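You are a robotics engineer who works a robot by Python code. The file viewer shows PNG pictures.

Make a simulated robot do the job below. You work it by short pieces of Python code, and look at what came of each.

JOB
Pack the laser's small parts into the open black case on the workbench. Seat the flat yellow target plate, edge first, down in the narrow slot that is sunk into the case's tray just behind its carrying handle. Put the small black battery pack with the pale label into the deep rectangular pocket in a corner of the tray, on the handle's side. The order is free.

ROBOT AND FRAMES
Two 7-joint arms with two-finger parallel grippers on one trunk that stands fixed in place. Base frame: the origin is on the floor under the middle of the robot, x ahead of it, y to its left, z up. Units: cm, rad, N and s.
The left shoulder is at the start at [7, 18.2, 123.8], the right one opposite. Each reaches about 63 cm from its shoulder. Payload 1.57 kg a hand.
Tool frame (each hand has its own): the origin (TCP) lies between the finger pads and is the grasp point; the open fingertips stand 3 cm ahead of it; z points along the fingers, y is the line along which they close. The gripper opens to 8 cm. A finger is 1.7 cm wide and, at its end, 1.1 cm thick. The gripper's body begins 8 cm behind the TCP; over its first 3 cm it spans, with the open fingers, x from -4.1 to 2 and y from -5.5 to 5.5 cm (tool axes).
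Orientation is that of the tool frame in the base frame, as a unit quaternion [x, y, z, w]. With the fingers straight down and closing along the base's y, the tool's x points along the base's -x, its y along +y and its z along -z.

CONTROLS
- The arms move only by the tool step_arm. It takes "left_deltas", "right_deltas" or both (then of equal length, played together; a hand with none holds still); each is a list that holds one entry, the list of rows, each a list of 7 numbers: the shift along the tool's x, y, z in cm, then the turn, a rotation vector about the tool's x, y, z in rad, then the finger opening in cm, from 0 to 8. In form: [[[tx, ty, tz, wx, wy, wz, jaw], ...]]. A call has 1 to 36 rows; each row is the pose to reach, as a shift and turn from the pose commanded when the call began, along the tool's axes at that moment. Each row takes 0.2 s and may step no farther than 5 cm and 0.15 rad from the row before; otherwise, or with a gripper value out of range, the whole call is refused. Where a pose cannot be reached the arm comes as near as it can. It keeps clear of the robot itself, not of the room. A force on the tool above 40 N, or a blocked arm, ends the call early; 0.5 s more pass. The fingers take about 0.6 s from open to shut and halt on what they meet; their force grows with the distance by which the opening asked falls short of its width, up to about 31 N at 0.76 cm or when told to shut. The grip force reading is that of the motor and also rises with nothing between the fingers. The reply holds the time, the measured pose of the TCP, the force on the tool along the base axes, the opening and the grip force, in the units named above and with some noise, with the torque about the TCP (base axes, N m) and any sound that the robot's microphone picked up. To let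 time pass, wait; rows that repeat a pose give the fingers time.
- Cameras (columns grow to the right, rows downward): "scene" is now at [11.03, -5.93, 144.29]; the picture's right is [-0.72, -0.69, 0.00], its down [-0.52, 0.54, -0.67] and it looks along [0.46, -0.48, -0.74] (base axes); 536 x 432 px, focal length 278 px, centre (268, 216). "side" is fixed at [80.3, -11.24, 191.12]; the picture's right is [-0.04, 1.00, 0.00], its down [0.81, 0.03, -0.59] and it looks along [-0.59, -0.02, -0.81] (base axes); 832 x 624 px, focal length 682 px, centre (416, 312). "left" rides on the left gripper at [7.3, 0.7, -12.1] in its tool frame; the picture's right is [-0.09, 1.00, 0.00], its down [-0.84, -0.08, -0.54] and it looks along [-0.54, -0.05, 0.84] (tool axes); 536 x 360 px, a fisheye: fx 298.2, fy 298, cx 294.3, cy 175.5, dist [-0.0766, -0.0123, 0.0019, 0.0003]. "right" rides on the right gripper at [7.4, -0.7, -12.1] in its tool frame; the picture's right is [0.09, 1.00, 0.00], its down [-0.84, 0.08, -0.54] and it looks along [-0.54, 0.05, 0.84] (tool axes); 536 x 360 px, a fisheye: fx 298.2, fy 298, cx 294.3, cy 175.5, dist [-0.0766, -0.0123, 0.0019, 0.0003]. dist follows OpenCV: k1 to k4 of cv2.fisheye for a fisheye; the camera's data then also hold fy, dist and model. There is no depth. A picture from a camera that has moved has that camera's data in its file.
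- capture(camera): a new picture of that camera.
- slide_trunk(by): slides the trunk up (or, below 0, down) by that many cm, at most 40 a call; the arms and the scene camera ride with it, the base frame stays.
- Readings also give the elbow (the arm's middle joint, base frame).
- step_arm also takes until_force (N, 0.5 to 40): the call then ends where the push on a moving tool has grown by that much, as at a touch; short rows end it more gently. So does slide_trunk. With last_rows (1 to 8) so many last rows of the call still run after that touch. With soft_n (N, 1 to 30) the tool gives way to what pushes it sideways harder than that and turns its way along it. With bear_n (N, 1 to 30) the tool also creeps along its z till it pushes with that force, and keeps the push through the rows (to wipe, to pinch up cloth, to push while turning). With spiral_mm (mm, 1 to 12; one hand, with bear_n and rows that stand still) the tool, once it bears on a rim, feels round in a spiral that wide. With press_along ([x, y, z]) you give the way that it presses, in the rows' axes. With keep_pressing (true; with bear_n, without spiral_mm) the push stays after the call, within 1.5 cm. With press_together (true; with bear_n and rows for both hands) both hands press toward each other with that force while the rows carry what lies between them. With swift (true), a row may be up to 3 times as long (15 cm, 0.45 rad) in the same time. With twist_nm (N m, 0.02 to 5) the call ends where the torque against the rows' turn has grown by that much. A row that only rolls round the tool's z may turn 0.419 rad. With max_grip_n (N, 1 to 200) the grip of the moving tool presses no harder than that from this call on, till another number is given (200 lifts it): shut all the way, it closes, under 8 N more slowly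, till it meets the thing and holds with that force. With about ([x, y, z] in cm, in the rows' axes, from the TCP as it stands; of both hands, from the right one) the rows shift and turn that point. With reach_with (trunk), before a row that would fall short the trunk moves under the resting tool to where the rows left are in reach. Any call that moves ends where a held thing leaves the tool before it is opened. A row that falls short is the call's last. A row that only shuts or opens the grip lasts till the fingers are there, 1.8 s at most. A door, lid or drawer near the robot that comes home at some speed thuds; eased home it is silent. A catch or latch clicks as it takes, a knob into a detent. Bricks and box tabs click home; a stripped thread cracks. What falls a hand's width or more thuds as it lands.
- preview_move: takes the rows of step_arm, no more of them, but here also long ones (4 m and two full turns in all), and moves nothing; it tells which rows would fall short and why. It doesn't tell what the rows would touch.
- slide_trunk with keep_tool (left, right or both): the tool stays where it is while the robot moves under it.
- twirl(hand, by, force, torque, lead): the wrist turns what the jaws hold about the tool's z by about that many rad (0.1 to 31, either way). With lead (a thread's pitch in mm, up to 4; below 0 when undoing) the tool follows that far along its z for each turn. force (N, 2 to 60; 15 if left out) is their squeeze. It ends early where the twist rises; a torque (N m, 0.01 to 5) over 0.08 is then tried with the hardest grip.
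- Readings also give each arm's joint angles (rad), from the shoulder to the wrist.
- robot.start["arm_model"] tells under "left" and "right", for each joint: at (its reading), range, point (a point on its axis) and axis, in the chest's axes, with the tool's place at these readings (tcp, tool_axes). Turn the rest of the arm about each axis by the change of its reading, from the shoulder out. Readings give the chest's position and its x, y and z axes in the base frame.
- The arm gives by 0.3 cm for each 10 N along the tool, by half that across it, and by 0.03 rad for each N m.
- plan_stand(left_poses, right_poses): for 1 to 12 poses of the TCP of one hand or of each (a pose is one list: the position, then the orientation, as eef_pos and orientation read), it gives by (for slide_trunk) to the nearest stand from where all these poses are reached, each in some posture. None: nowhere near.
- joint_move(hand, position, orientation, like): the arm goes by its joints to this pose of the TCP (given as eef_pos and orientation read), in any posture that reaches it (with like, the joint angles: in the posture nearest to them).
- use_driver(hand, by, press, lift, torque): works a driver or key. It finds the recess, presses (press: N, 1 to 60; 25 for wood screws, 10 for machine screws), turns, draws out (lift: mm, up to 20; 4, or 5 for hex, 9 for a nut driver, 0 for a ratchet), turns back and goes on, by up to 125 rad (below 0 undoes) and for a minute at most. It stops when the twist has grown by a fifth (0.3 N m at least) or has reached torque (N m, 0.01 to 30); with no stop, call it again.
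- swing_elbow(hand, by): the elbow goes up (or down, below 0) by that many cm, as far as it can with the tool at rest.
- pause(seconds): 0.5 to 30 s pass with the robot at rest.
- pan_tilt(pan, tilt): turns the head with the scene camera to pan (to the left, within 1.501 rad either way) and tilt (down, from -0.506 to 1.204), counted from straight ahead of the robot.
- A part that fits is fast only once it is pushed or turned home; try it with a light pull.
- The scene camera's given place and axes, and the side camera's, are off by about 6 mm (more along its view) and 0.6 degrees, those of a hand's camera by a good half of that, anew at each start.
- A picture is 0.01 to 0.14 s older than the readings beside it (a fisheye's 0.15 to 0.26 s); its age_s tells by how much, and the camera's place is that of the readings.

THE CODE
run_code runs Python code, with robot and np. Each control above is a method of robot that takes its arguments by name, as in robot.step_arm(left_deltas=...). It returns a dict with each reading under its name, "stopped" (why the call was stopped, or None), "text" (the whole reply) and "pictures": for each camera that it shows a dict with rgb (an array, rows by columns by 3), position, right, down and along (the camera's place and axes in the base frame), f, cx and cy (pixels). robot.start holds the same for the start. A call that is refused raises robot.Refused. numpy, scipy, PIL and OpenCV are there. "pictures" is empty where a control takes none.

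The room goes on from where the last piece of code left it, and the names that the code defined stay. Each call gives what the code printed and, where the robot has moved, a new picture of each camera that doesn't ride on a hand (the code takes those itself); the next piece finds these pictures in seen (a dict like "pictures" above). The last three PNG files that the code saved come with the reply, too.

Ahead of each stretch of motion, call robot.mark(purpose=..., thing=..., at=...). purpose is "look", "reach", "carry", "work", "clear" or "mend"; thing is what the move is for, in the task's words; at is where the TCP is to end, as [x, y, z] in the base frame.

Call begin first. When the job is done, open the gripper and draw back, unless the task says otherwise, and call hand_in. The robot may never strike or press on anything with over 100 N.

Request:
begin()

```text
The code runs in /workdir/runs/start0.
time_s: 0.0
left_eef_pos: [34.63, 25.26, 125.86]
left_orientation: [-0.001, 1.0, 0.0, -0.001]
left_force: [-0.2, -0.7, -0.8]
left_torque: [0.01, -0.02, 0.03]
left_opening: 7.99
left_grasp_force: 0.1
left_joint angles: [2.524, 0.759, -2.009, 1.264, -1.005, 2.011, -2.66]
left_elbow: [17.67, 32.01, 137.33]
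right_eef_pos: [22.78, -32.99, 125.97]
right_orientation: [-0.001, 1.0, -0.002, 0.0]
right_force: [0.7, -0.7, -0.9]
right_torque: [-0.02, -0.02, -0.02]
right_opening: 8.0
right_grasp_force: 0.0
right_joint angles: [2.211, -0.234, 1.145, 1.663, 0.827, 1.981, 1.405]
right_elbow: [23.91, -15.16, 137.12]
trunk travel left (down, up): [-87.5, 6.5]
chest position: [0.28, 0.03, 123.78]
chest axes: [[1.0, 0.0004, -0.0022], [-0.0004, 1.0, -0.0002], [0.0022, 0.0002, 1.0]]
head pan, tilt: [-0.806, 0.84]
at 0 s; pictures: scene, side
```

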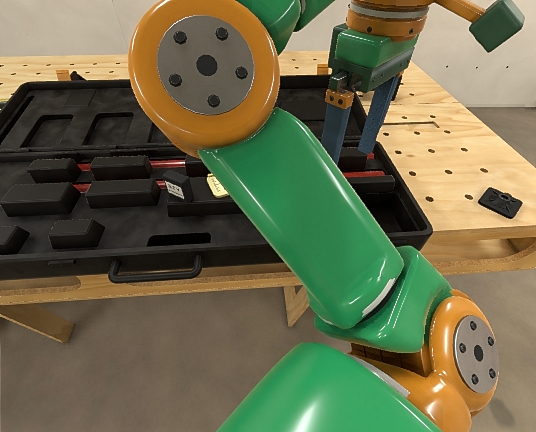

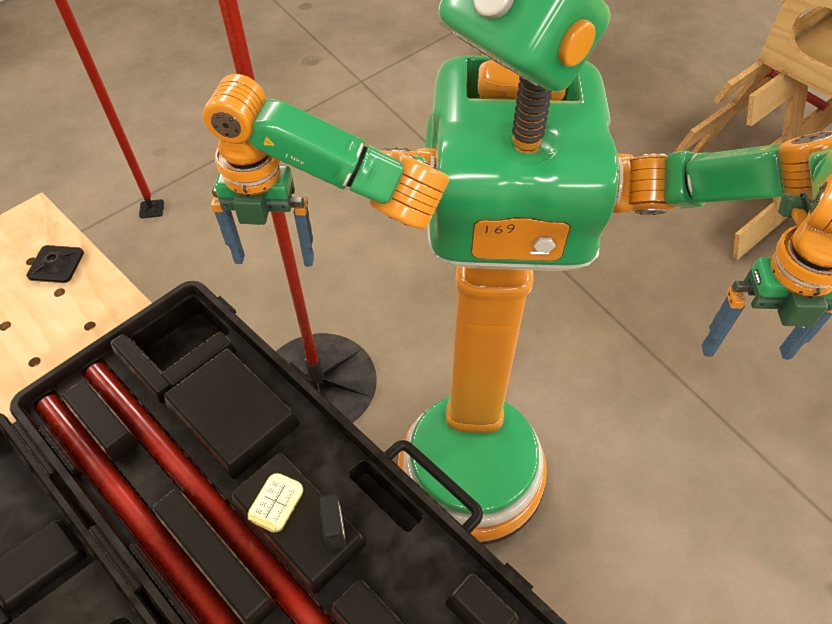

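```python
import numpy as np, cv2
from PIL import Image
print(robot.start.keys())
print(robot.start['arm_model'])
for k,p in robot.start['pictures'].items():
    print(k,{a:b for a,b in p.items() if a!='rgb'})
P0=robot.start['pictures']
def crop(p,box,s,name,gamma=1.0):
    im=p['rgb'] if isinstance(p,dict) else p
    im=np.asarray(im)
    x0,y0,x1,y1=box
    c=im[y0:y1,x0:x1].astype(np.float32)/255
    c=(np.clip(c,0,1)**gamma*255).astype(np.uint8)
    c=cv2.resize(c,None,fx=s,fy=s,interpolation=cv2.INTER_CUBIC)
    Image.fromarray(c).save(name)
crop(P0['side'],(80,260,560,624),2.5,'a.png',0.6)
crop(P0['scene'],(0,60,300,300),4,'b.png',0.6)
```

```text
dict_keys(['stopped', 'text', 'time_s', 'left_eef_pos', 'left_orientation', 'left_force', 'left_torque', 'left_opening', 'left_grasp_force', 'left_joint angles', 'left_elbow', 'right_eef_pos', 'right_orientation', 'right_force', 'right_torque', 'right_opening', 'right_grasp_force', 'right_joint angles', 'right_elbow', 'trunk travel left (down, up)', 'chest position', 'chest axes', 'head pan, tilt', 'pictures', 'arm_model'])
{'left': {'at': [2.5234, 0.75869, -2.00957, 1.26362, -1.00583, 2.01132, -2.66041], 'range': [[-1.15192, 2.96706], [-0.40143, 2.56563], [-2.56563, 2.56563], [0.03491, 2.51327], [-2.86234, 2.86234], [-2.00713, 2.00713], [-3.00197, 3.00197]], 'point': [[6.73, 12.96, 0.0], [6.73, 18.18, 0.0], [9.48, 22.69, 3.88], [17.47, 31.73, 13.53], [23.05, 30.95, 17.38], [34.02, 25.21, 23.27], [34.04, 25.21, 17.77]], 'axis': [[0.0, -1.0, -0.0002], [-0.8162, -0.0001, 0.5778], [-0.4194, -0.6878, -0.5925], [0.57, 0.3085, -0.7616], [-0.8003, 0.4183, -0.4295], [0.4623, 0.8867, 0.0021], [-0.0041, -0.0002, 1.0]], 'slides': [False, False, False, False, False, False, False], 'tcp': [34.11, 25.22, 2.27], 'tool_axes': [[-1.0, -0.0005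, -0.0041], [-0.0005, 1.0, 0.0002], [0.0041, 0.0002, -1.0]]}, 'right': {'at': [2.21168, -0.233, 1.14459, 1.66382, 0.82764, 1.9813, 1.40586], 'range': [[-1.15192, 2.96706], [-0.40143, 2.56563], [-2.56563, 2.56563], [0.03491, 2.51327], [-2.86234, 2.86234], [-2.00713, 2.00713], [-3.00197, 3.00197]], 'point': [[6.73, -13.0, -0.01], [6.73, -18.22, -0.01], [11.83, -16.71, 3.81], [23.56, -15.17, 13.76], [24.3, -20.67, 17.74], [22.22, -33.05, 23.23], [22.24, -33.07, 17.73]], 'axis': [[0.0, -1.0, -0.0002], [0.5996, 0.0001, -0.8003], [0.7787, 0.2308, 0.5835], [0.6224, -0.4022, -0.6715], [-0.1517, -0.9036, 0.4006], [0.9865, -0.1635, 0.0047], [0.0044, -0.0025, -1.0]], 'slides': [False, False, False, False, False, False, False], 'tcp': [22.31, -33.11, 2.23], 'tool_axes': [[-1.0, -0.0007, -0.0044], [-0.0007, 1.0, -0.0025], [0.0044, -0.0025, -1.0]]}}
scene {'position': array([ 11.03,  -5.93, 144.29]), 'right': array([-0.7214, -0.6925,  0.0017]), 'down': array([-0.5168,  0.5367, -0.667 ]), 'along': array([ 0.461 , -0.4821, -0.745 ]), 'f': 277.8, 'cx': 268.0, 'cy': 216.0, 'age_s': 0.05}
right {'position': array([ 15.49, -33.61, 138.15]), 'right': array([-0.0936,  0.9956, -0.0033]), 'down': array([0.8362, 0.0804, 0.5426]), 'along': array([ 0.5405,  0.048 , -0.84  ]), 'f': 298.2, 'cx': 294.3, 'cy': 175.5, 'fy': 298.0, 'dist': array([-0.0766, -0.0123,  0.0019,  0.0003]), 'model': 'fisheye', 'age_s': 0.252}
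left {'position': array([ 27.25,  26.02, 137.97]), 'right': array([ 9.230e-02,  9.957e-01, -3.000e-04]), 'down': array([ 0.8386, -0.0775,  0.5391]), 'along': array([ 0.5368, -0.05  , -0.8422]), 'f': 298.2, 'cx': 294.3, 'cy': 175.5, 'fy': 298.0, 'dist': array([-0.0766, -0.0123,  0.0019,  0.0003]), 'model': 'fisheye', 'age_s': 0.23}
side {'position': array([ 80.3 , -11.24, 191.12]), 'right': array([-0.039 ,  0.9992,  0.    ]), 'down': array([ 0.8084,  0.0316, -0.5878]), 'along': array([-0.5874, -0.0229, -0.809 ]), 'f': 682.2, 'cx': 416.0, 'cy': 312.0, 'age_s': 0.084}
at 0 s; pictures: a.png, b.png
```

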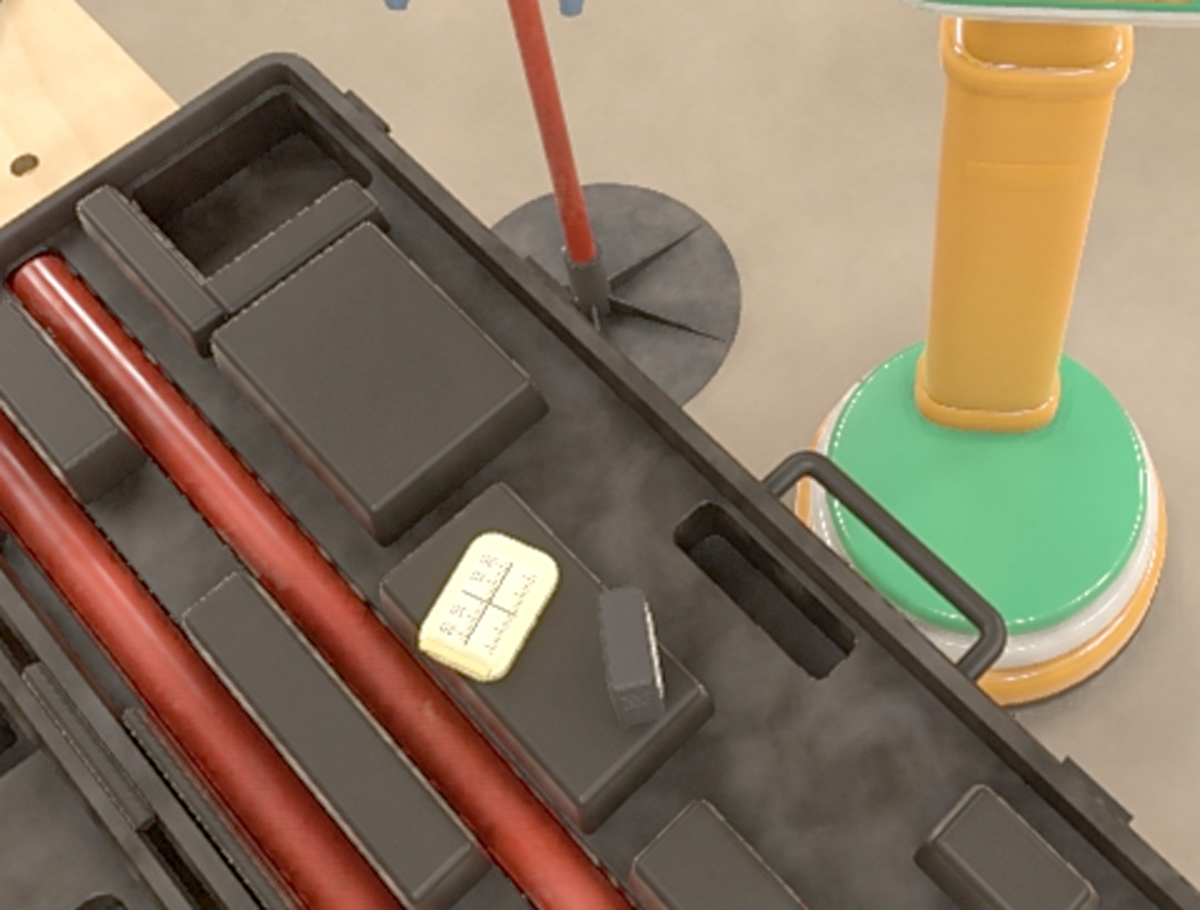

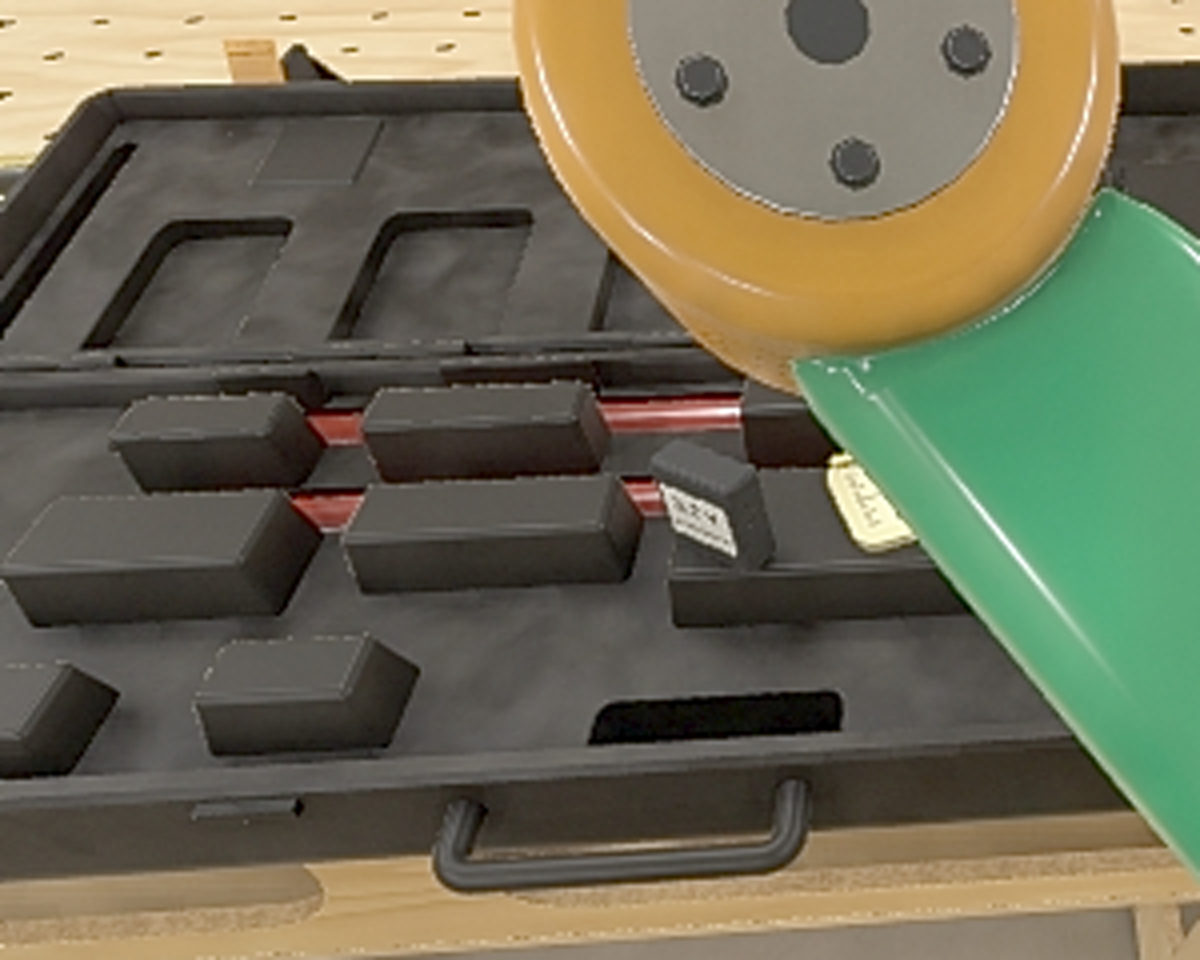

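```python
crop(P0['right'],(0,0,536,360),2.2,'a.png',0.7)
crop(P0['side'],(220,440,440,600),6,'b.png',0.6)
crop(P0['scene'],(140,150,260,260),9,'c.png',0.6)
```

```text
at 0 s; pictures: a.png, b.png, c.png
```

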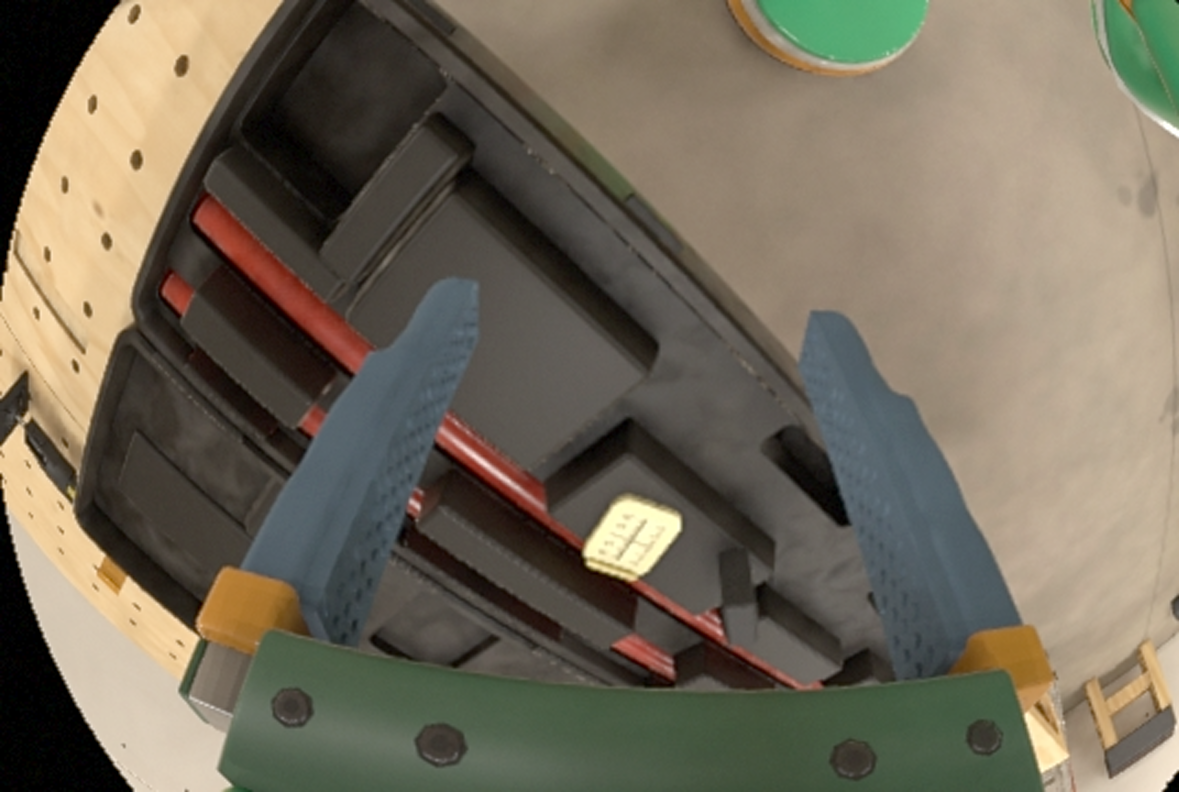

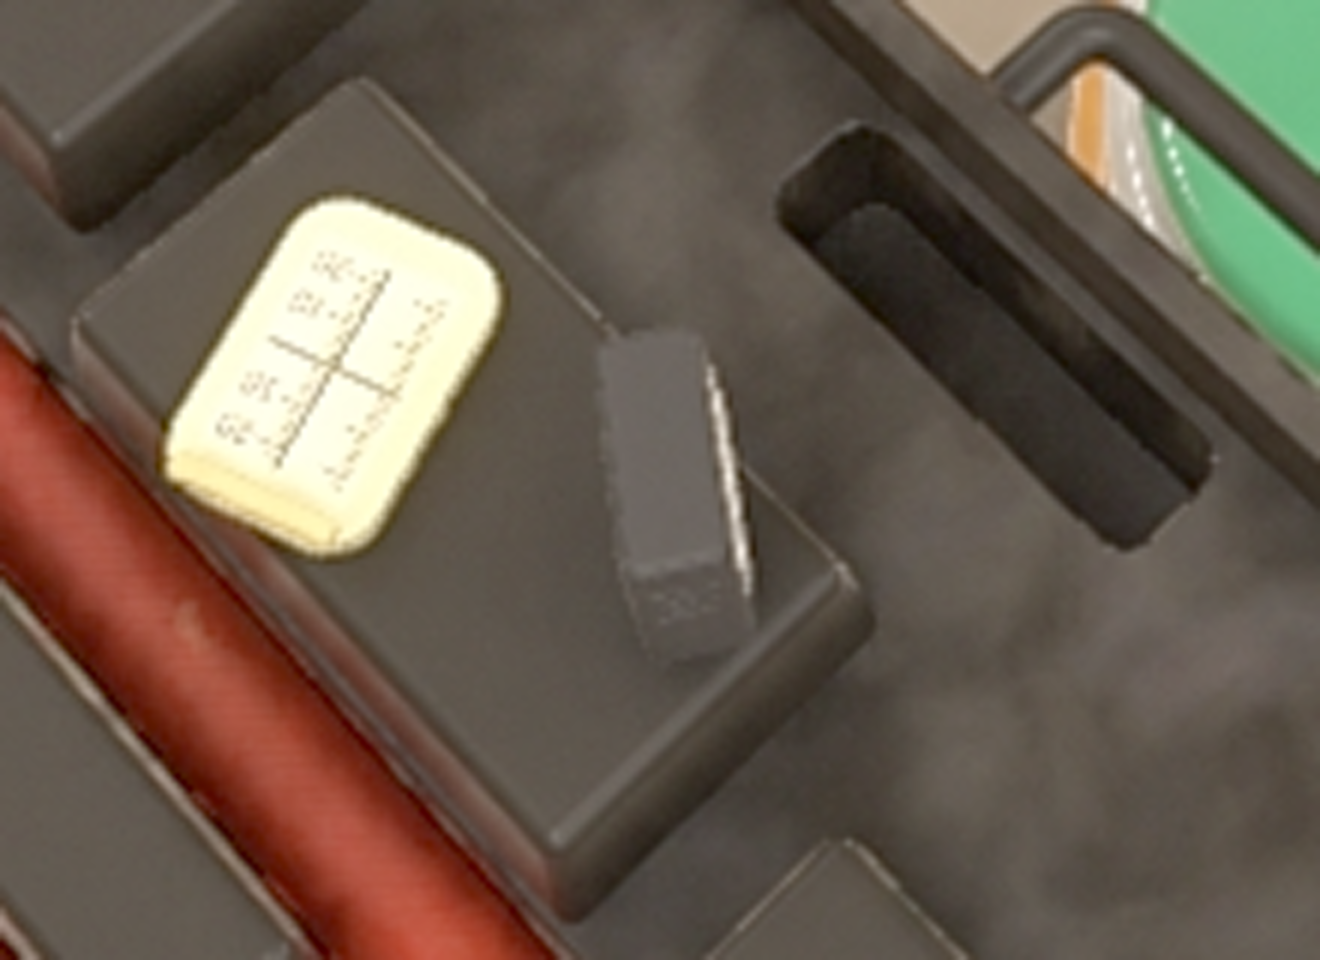

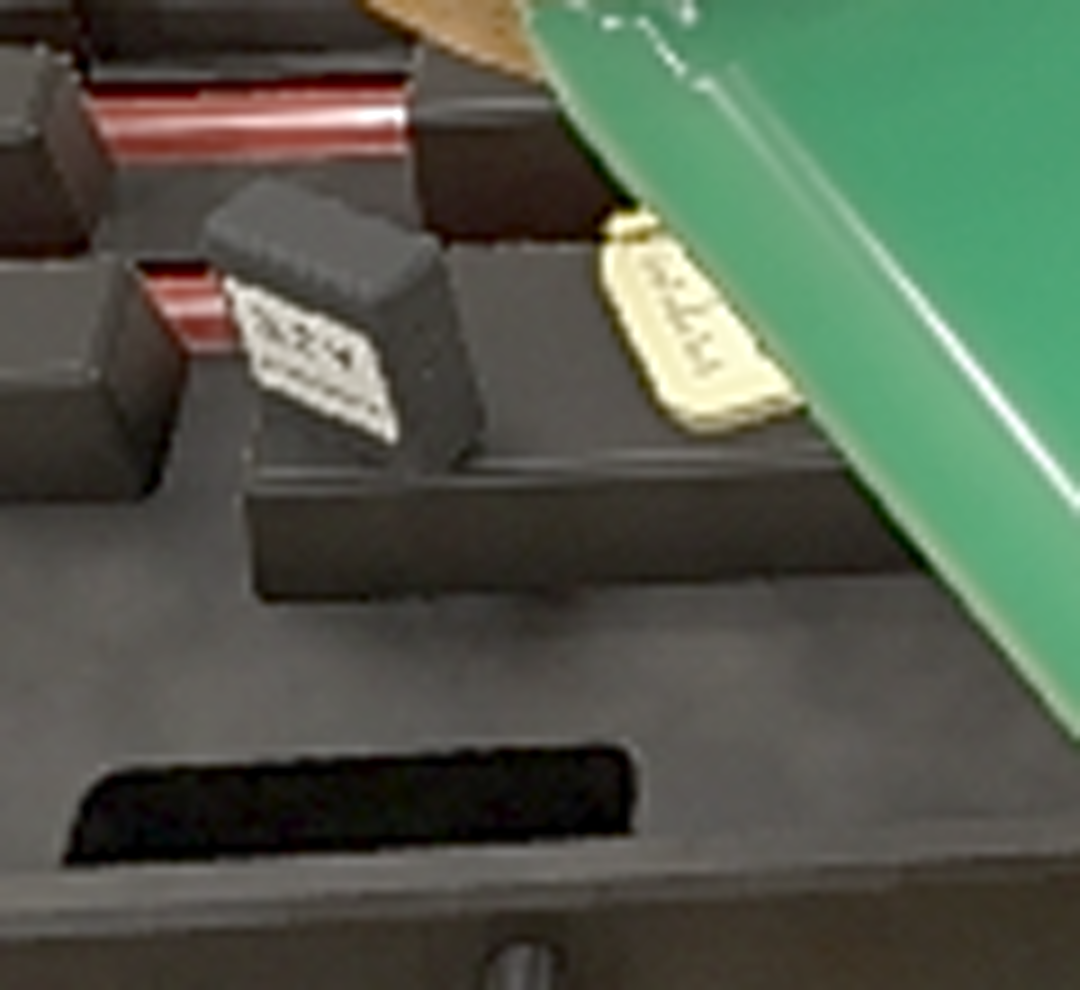

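```python
from scipy.spatial.transform import Rotation as Rot
from scipy.optimize import least_squares
def ray(p,u,v):
    if p.get('model')=='fisheye':
        x=(u-p['cx'])/p['f']; y=(v-p['cy'])/p['fy']
        td=np.hypot(x,y); k=p['dist']; t=td
        for i in range(30):
            g=t*(1+k[0]*t**2+k[1]*t**4+k[2]*t**6+k[3]*t**8)-td
            dg=1+3*k[0]*t**2+5*k[1]*t**4+7*k[2]*t**6+9*k[3]*t**8
            t-=g/dg
        s=np.sin(t)/max(td,1e-9)
        d=np.array([x*s,y*s,np.cos(t)])
    else:
        d=np.array([(u-p['cx'])/p['f'],(v-p['cy'])/p['f'],1.0])
    w=d[0]*np.array(p['right'])+d[1]*np.array(p['down'])+d[2]*np.array(p['along'])
    return np.array(p['position'],float),w/np.linalg.norm(w)
def proj(p,X):
    X=np.asarray(X,float)
    d=X-np.array(p['position'])
    x=d@np.array(p['right']);y=d@np.array(p['down']);z=d@np.array(p['along'])
    if p.get('model')=='fisheye':
        r=np.hypot(x,y);t=np.arctan2(r,z);k=p['dist']
        td=t*(1+k[0]*t**2+k[1]*t**4+k[2]*t**6+k[3]*t**8)
        return np.stack([p['cx']+p['f']*td*x/np.maximum(r,1e-9),p['cy']+p['fy']*td*y/np.maximum(r,1e-9)],-1)
    return np.stack([p['cx']+p['f']*x/z,p['cy']+p['f']*y/z],-1)
def tri(obs):
    A=np.zeros((3,3));b=np.zeros(3)
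    rs=[ray(p,u,v) for p,u,v in obs]
    for o,d in rs:
        M=np.eye(3)-np.outer(d,d);A+=M;b+=M@o
    X=np.linalg.solve(A,b)
    return X.round(2),[round(float(np.linalg.norm(np.cross(X-o,d))),2) for o,d in rs]
def onz(p,u,v,z):
    o,d=ray(p,u,v);return (o+d*(z-o[2])/d[2]).round(2)
# crop px -> image px
def cp(u,v,box,s): return (box[0]+(u+0.5)/s-0.5, box[1]+(v+0.5)/s-0.5)
S=lambda u,v:(P0['side'],)+cp(u,v,(220,440),6)
C=lambda u,v:(P0['scene'],)+cp(u,v,(140,150),9)
R=lambda u,v:(P0['right'],)+cp(u,v,(0,0),2.2)
print('block corner near-left top',tri([S(843,572),C(250,480),R(775,543)]))
print('block corner near-left top',tri([S(843,572),C(250,480)]))
print('block corner near-right top',tri([S(358,80),R(630,452)]))
print('slot corner',tri([S(1128,552),C(105,772)]))
print('slot corner',tri([S(772,205),C(630,745),R(762,445)]))
print('plate ctr',tri([S(335,368),R(635,537)]))
print('bat top',tri([S(706,333),C(378,302)]),tri([S(724,553),C(205,245)]),tri([S(630,573),C(262,178)]),tri([S(603,345),C(440,240)]))
crop(P0['right'],(240,180,400,320),8,'a.png',0.7)
crop(P0['left'],(0,0,536,360),2.2,'b.png',0.7)
```

```text
block corner near-left top (array([ 52.33, -20.01, 103.61]), [0.51, 0.91, 0.85])
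block corner near-left top (array([ 52.55, -19.79, 104.6 ]), [0.39, 0.39])
block corner near-right top (array([ 42.04, -31.89, 104.66]), [0.52, 0.52])
slot corner (array([ 50.77, -13.9 , 101.1 ]), [0.41, 0.41])
slot corner (array([ 43.2 , -22.55, 101.2 ]), [0.45, 0.21, 0.38])
plate ctr (array([ 49.07, -31.06, 105.58]), [0.44, 0.44])
bat top (array([ 49.46, -22.51, 109.98]), [0.39, 0.39]) (array([ 53.95, -21.44, 109.7 ]), [0.12, 0.12]) (array([ 54.53, -23.27, 110.08]), [0.18, 0.18]) (array([ 49.9 , -24.49, 110.21]), [0.32, 0.32])
at 0 s; pictures: a.png, b.png
```

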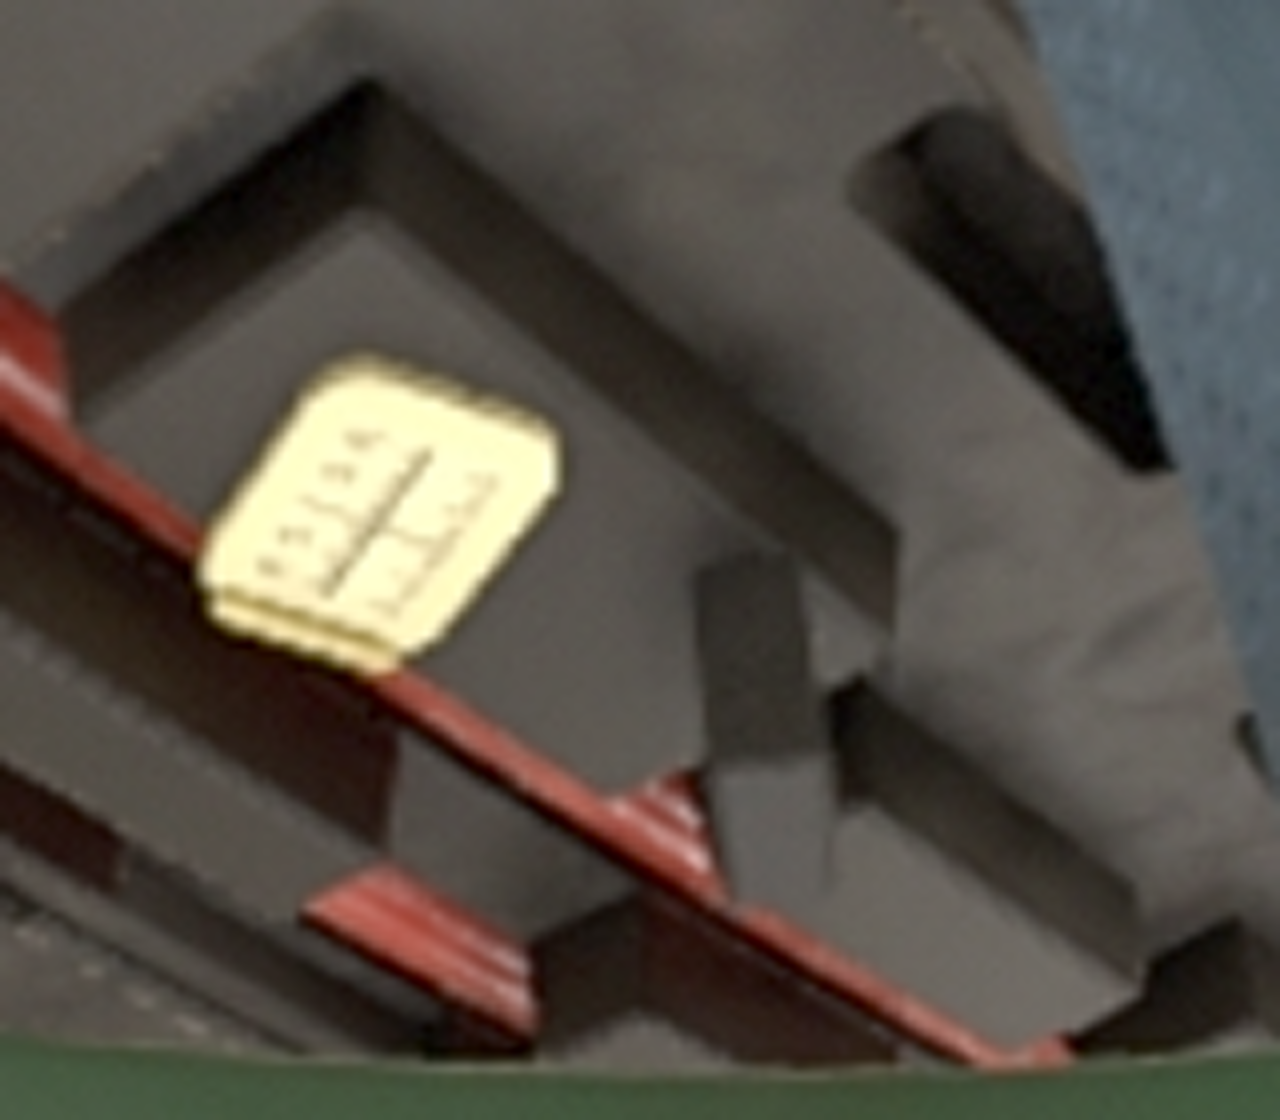

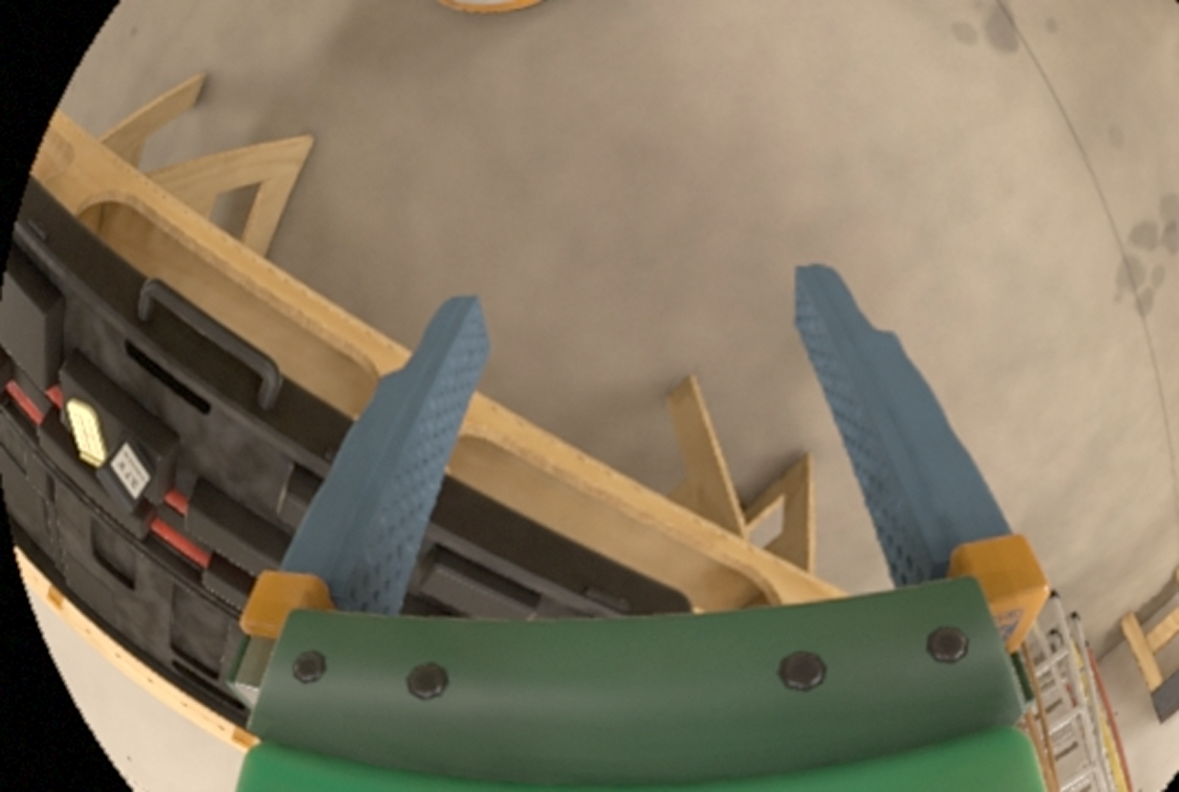

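```python
def ortho(p,z,x0,x1,y0,y1,s,name=None,gamma=0.6,grid=1,axes=None):
    # picture: up = +x , left = +y
    H=int((x1-x0)*s);W=int((y1-y0)*s)
    ii,jj=np.mgrid[0:H,0:W]
    X=x1-(ii+0.5)/s;Y=y1-(jj+0.5)/s
    uv=proj(p,np.stack([X,Y,np.full_like(X,z)],-1)).astype(np.float32)
    im=cv2.remap(np.asarray(p['rgb']),uv[...,0],uv[...,1],cv2.INTER_CUBIC)
    im=((im/255.)**gamma*255).astype(np.uint8)
    if grid:
        ov=im.copy()
        for x in range(int(np.ceil(x0)),int(x1)+1):
            if x%grid==0:
                r=int((x1-x)*s);cv2.line(ov,(0,r),(W,r),(0,255,255),1);cv2.putText(im,str(x),(2,r-2),0,0.45,(0,255,0),1);cv2.putText(ov,str(x),(2,r-2),0,0.45,(0,255,0),1)
        for y in range(int(np.ceil(y0)),int(y1)+1):
            if y%grid==0:
                c=int((y1-y)*s);cv2.line(ov,(c,0),(c,H),(0,255,255),1);cv2.putText(im,str(y),(c+2,12),0,0.45,(0,255,0),1);cv2.putText(ov,str(y),(c+2,12),0,0.45,(0,255,0),1)
        im=cv2.addWeighted(im,0.75,ov,0.25,0)
    if name: Image.fromarray(im).save(name)
    return im
ortho(P0['side'],105.3,38,62,-42,-16,40,'a.png',grid=2)
ortho(P0['side'],101.1,12,62,-62,-8,20,'b.png',grid=2)
ortho(P0['right'],101.1,12,62,-62,-8,20,'c.png',grid=2);
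```

```text
at 0 s; pictures: a.png, b.png, c.png
```

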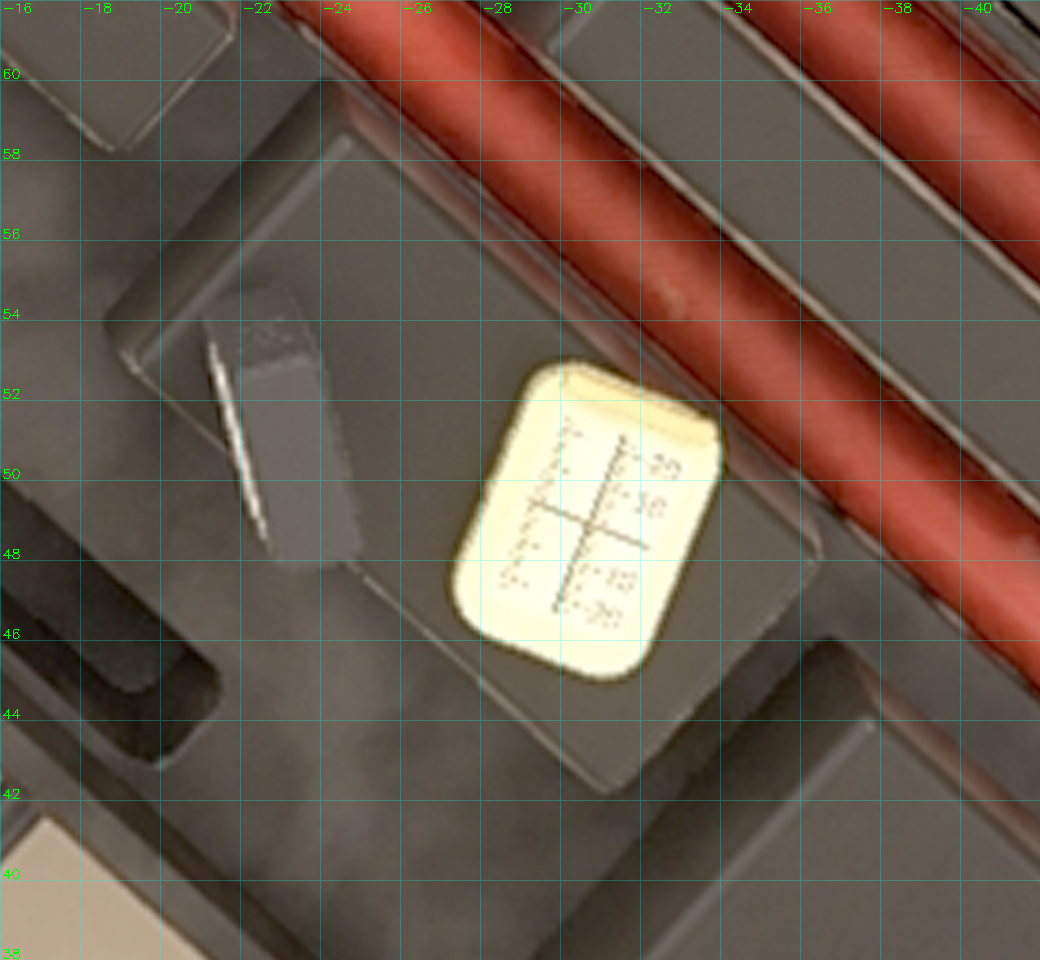

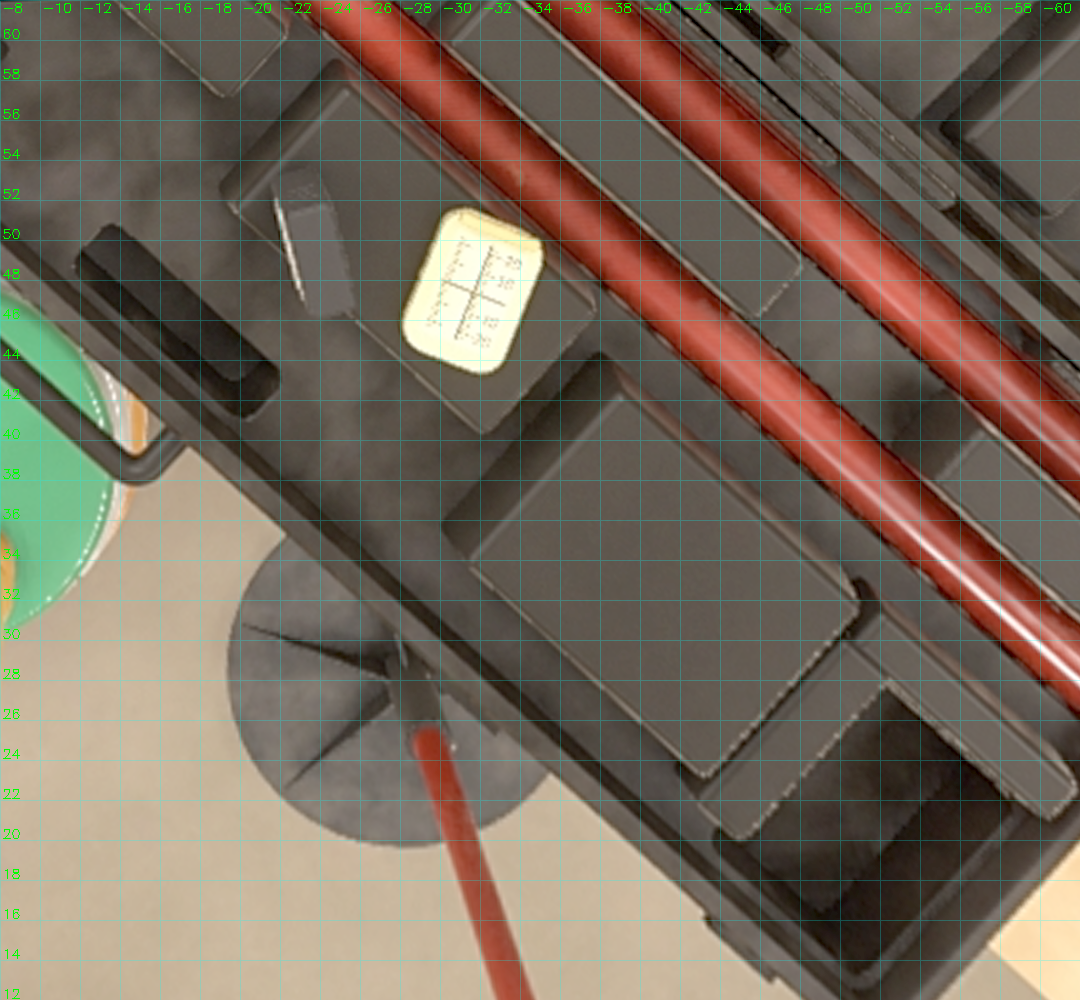

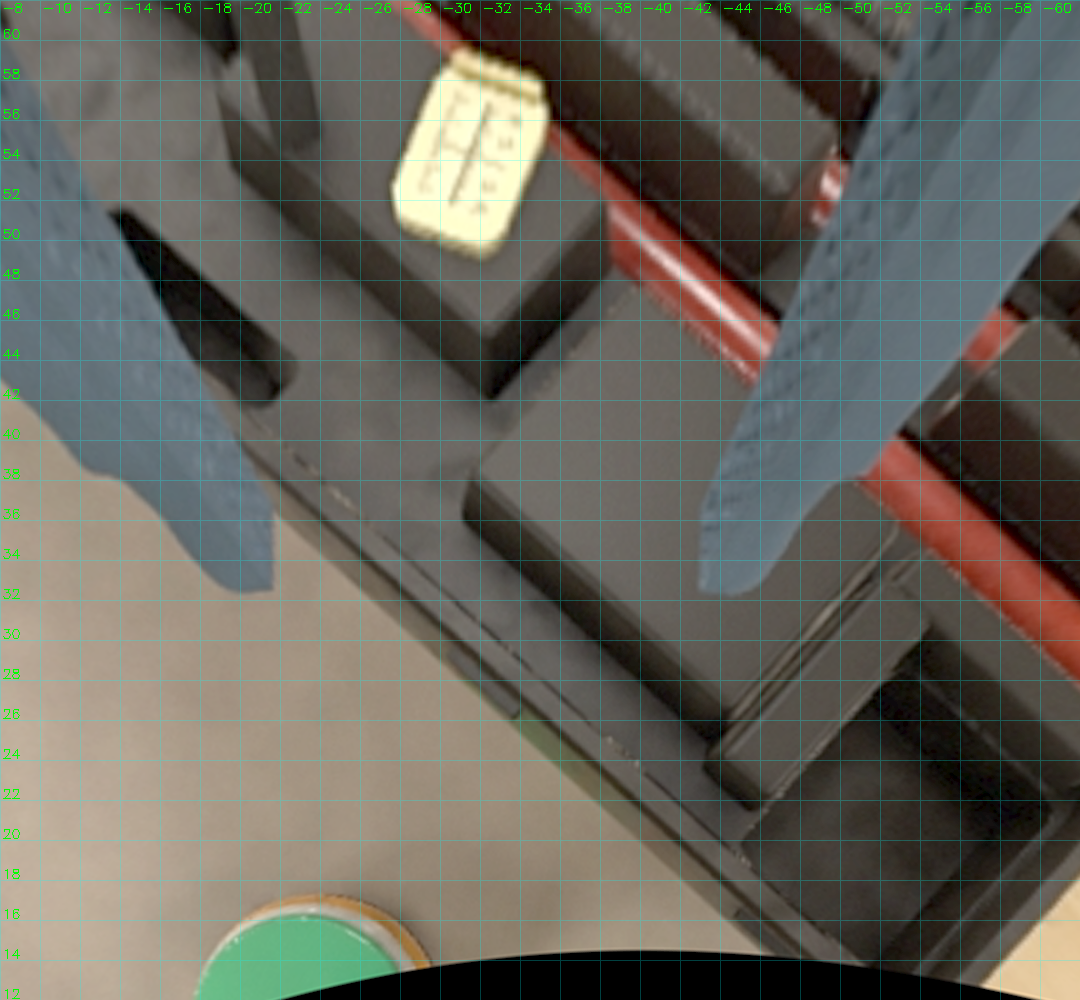

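```python
from scipy.spatial.transform import Slerp
from scipy.interpolate import CubicSpline, PchipInterpolator
def ori(yaw,tilt,flip=False):
    # tool z leans 'tilt' deg from straight down toward heading 'yaw' deg; camera on the near (under) side unless flip
    y=np.radians(yaw);a=np.radians(tilt)
    f=np.array([np.cos(y),np.sin(y),0]);l=np.array([-np.sin(y),np.cos(y),0]);u=np.array([0,0,1.])
    z=np.sin(a)*f-np.cos(a)*u
    yy=-l if flip else l
    return Rot.from_matrix(np.stack([np.cross(yy,z),yy,z],1))
state={'p':np.array(robot.start['right_eef_pos'],float),'R':Rot.from_quat(robot.start['right_orientation']),'jaw':8.0}
def to_rows(poses):
    p0,R0=state['p'],state['R']
    return [list(map(float,np.r_[R0.inv().apply(p-p0),(R0.inv()*R).as_rotvec(),j])) for p,R,j in poses]
def path(wps,vmax=3.0,wmax=0.12,nmin=3,ease=True):
    # wps: list of (p,R,jaw); smooth path from the present pose
    W=[(state['p'],state['R'],state['jaw'])]+[(np.array(p,float),R,j) for p,R,j in wps]
    d=[max(np.linalg.norm(b[0]-a[0])/vmax,(a[1].inv()*b[1]).magnitude()/wmax,1e-3) for a,b in zip(W[:-1],W[1:])]
    t=np.r_[0,np.cumsum(d)]
    P=PchipInterpolator(t,np.array([w[0] for w in W])) if len(W)>2 else (lambda s: W[0][0]+np.outer(s/t[-1],W[1][0]-W[0][0]))
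    SL=Slerp(t,Rot.concatenate([w[1] for w in W]))
    if ease:
        n=max(nmin,int(np.ceil(t[-1]))+2)
        v=np.minimum(1,np.minimum(np.arange(1,n+1),np.arange(n,0,-1))/3.0)
    else:
        n=max(nmin,int(np.ceil(t[-1])));v=np.ones(n)
    s=np.clip(np.cumsum(v)/v.sum()*t[-1],0,t[-1])
    PP=P(s);RR=SL(s);J=np.interp(s,t,[w[2] for w in W])
    return [(PP[i],RR[i],float(J[i])) for i in range(n)]
def show(r):
    print('stopped',r['stopped'],'t',r['time_s'])
    for k in ['right_eef_pos','right_orientation','right_force','right_torque','right_opening','right_grasp_force','right_joint angles','right_elbow','chest position']:
        print('  ',k,r.get(k))
    extra=[l for l in r['text'].split('\n') if not l.startswith(('left_','right_','time_s','chest','head','trunk'))]
    print('  ',extra)
last=robot.start
def go(poses,**kw):
    global last
    r=robot.step_arm(right_deltas=[to_rows(poses)],**kw)
    last=r
    pm=np.array(r['right_eef_pos'],float);Rm=Rot.from_quat(r['right_orientation'])
    if r['stopped'] is None and np.linalg.norm(pm-poses[-1][0])<0.5:
        state.update(p=poses[-1][0],R=poses[-1][1],jaw=poses[-1][2])
    else:
        state.update(p=pm,R=Rm,jaw=poses[-1][2])
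    show(r);print('   err',(pm-poses[-1][0]).round(2),np.degrees((Rm*poses[-1][1].inv()).as_rotvec()).round(2))
    return r
def prev(poses):
    r=robot.preview_move(right_deltas=[to_rows(poses)]);print(r['text']);return r
Rb=ori(14,20);zb=Rb.apply([0,0,1])
gb=np.array([51.96,-22.93,108.3])-1.3*zb
pre=gb-10*zb
print(gb,pre)
Rp=ori(-41.5,20)
Rg=ori(-22,45);Rs=ori(-41.5,45,True)
tip_g=np.array([47.2,-30.2,105.4]);g=tip_g-3*Rg.apply([0,0,1])
tip_s=np.array([46,-16.8,102.3]);s_=tip_s-3*Rs.apply([0,0,1])
prev([(pre,Rb,6),(gb,Rb,6),(gb+[0,0,6],Rb,0),(np.array([20.2,-51.2,114]),Rp,0),(np.array([20.2,-51.2,101.6]),Rp,0),(np.array([20.2,-51.2,114]),Rp,4),(g+[-3,1,8],Rg,7),(g,Rg,7),(g+[0,0,10],Rg,0)])
for poses in [[(gb,Rb)],[(np.array([20.2,-51.2,101.6]),Rp)],[(g,Rg)],[(s_,Rs),(s_+[0,0,8],Rs)]]:
    print(robot.plan_stand(right_poses=[list(map(float,np.r_[p,R.as_quat()])) for p,R in poses])['text'])
```

```text
[ 51.52858111 -23.03756481 109.52160041] [ 48.20997428 -23.86498642 118.91852661]
right hand would fall short: row 7, 8, 9 (row 7: the arm would meet the robot's body; short by 4.6 cm and 0.07 rad; another posture of the arm reaches the last pose; with reach_with the robot looks for a place from which the rows are in reach)
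by: 0.0
by: 0.0
by: 0.0
by: 0.0
at 0 s; pictures: scene, side
```

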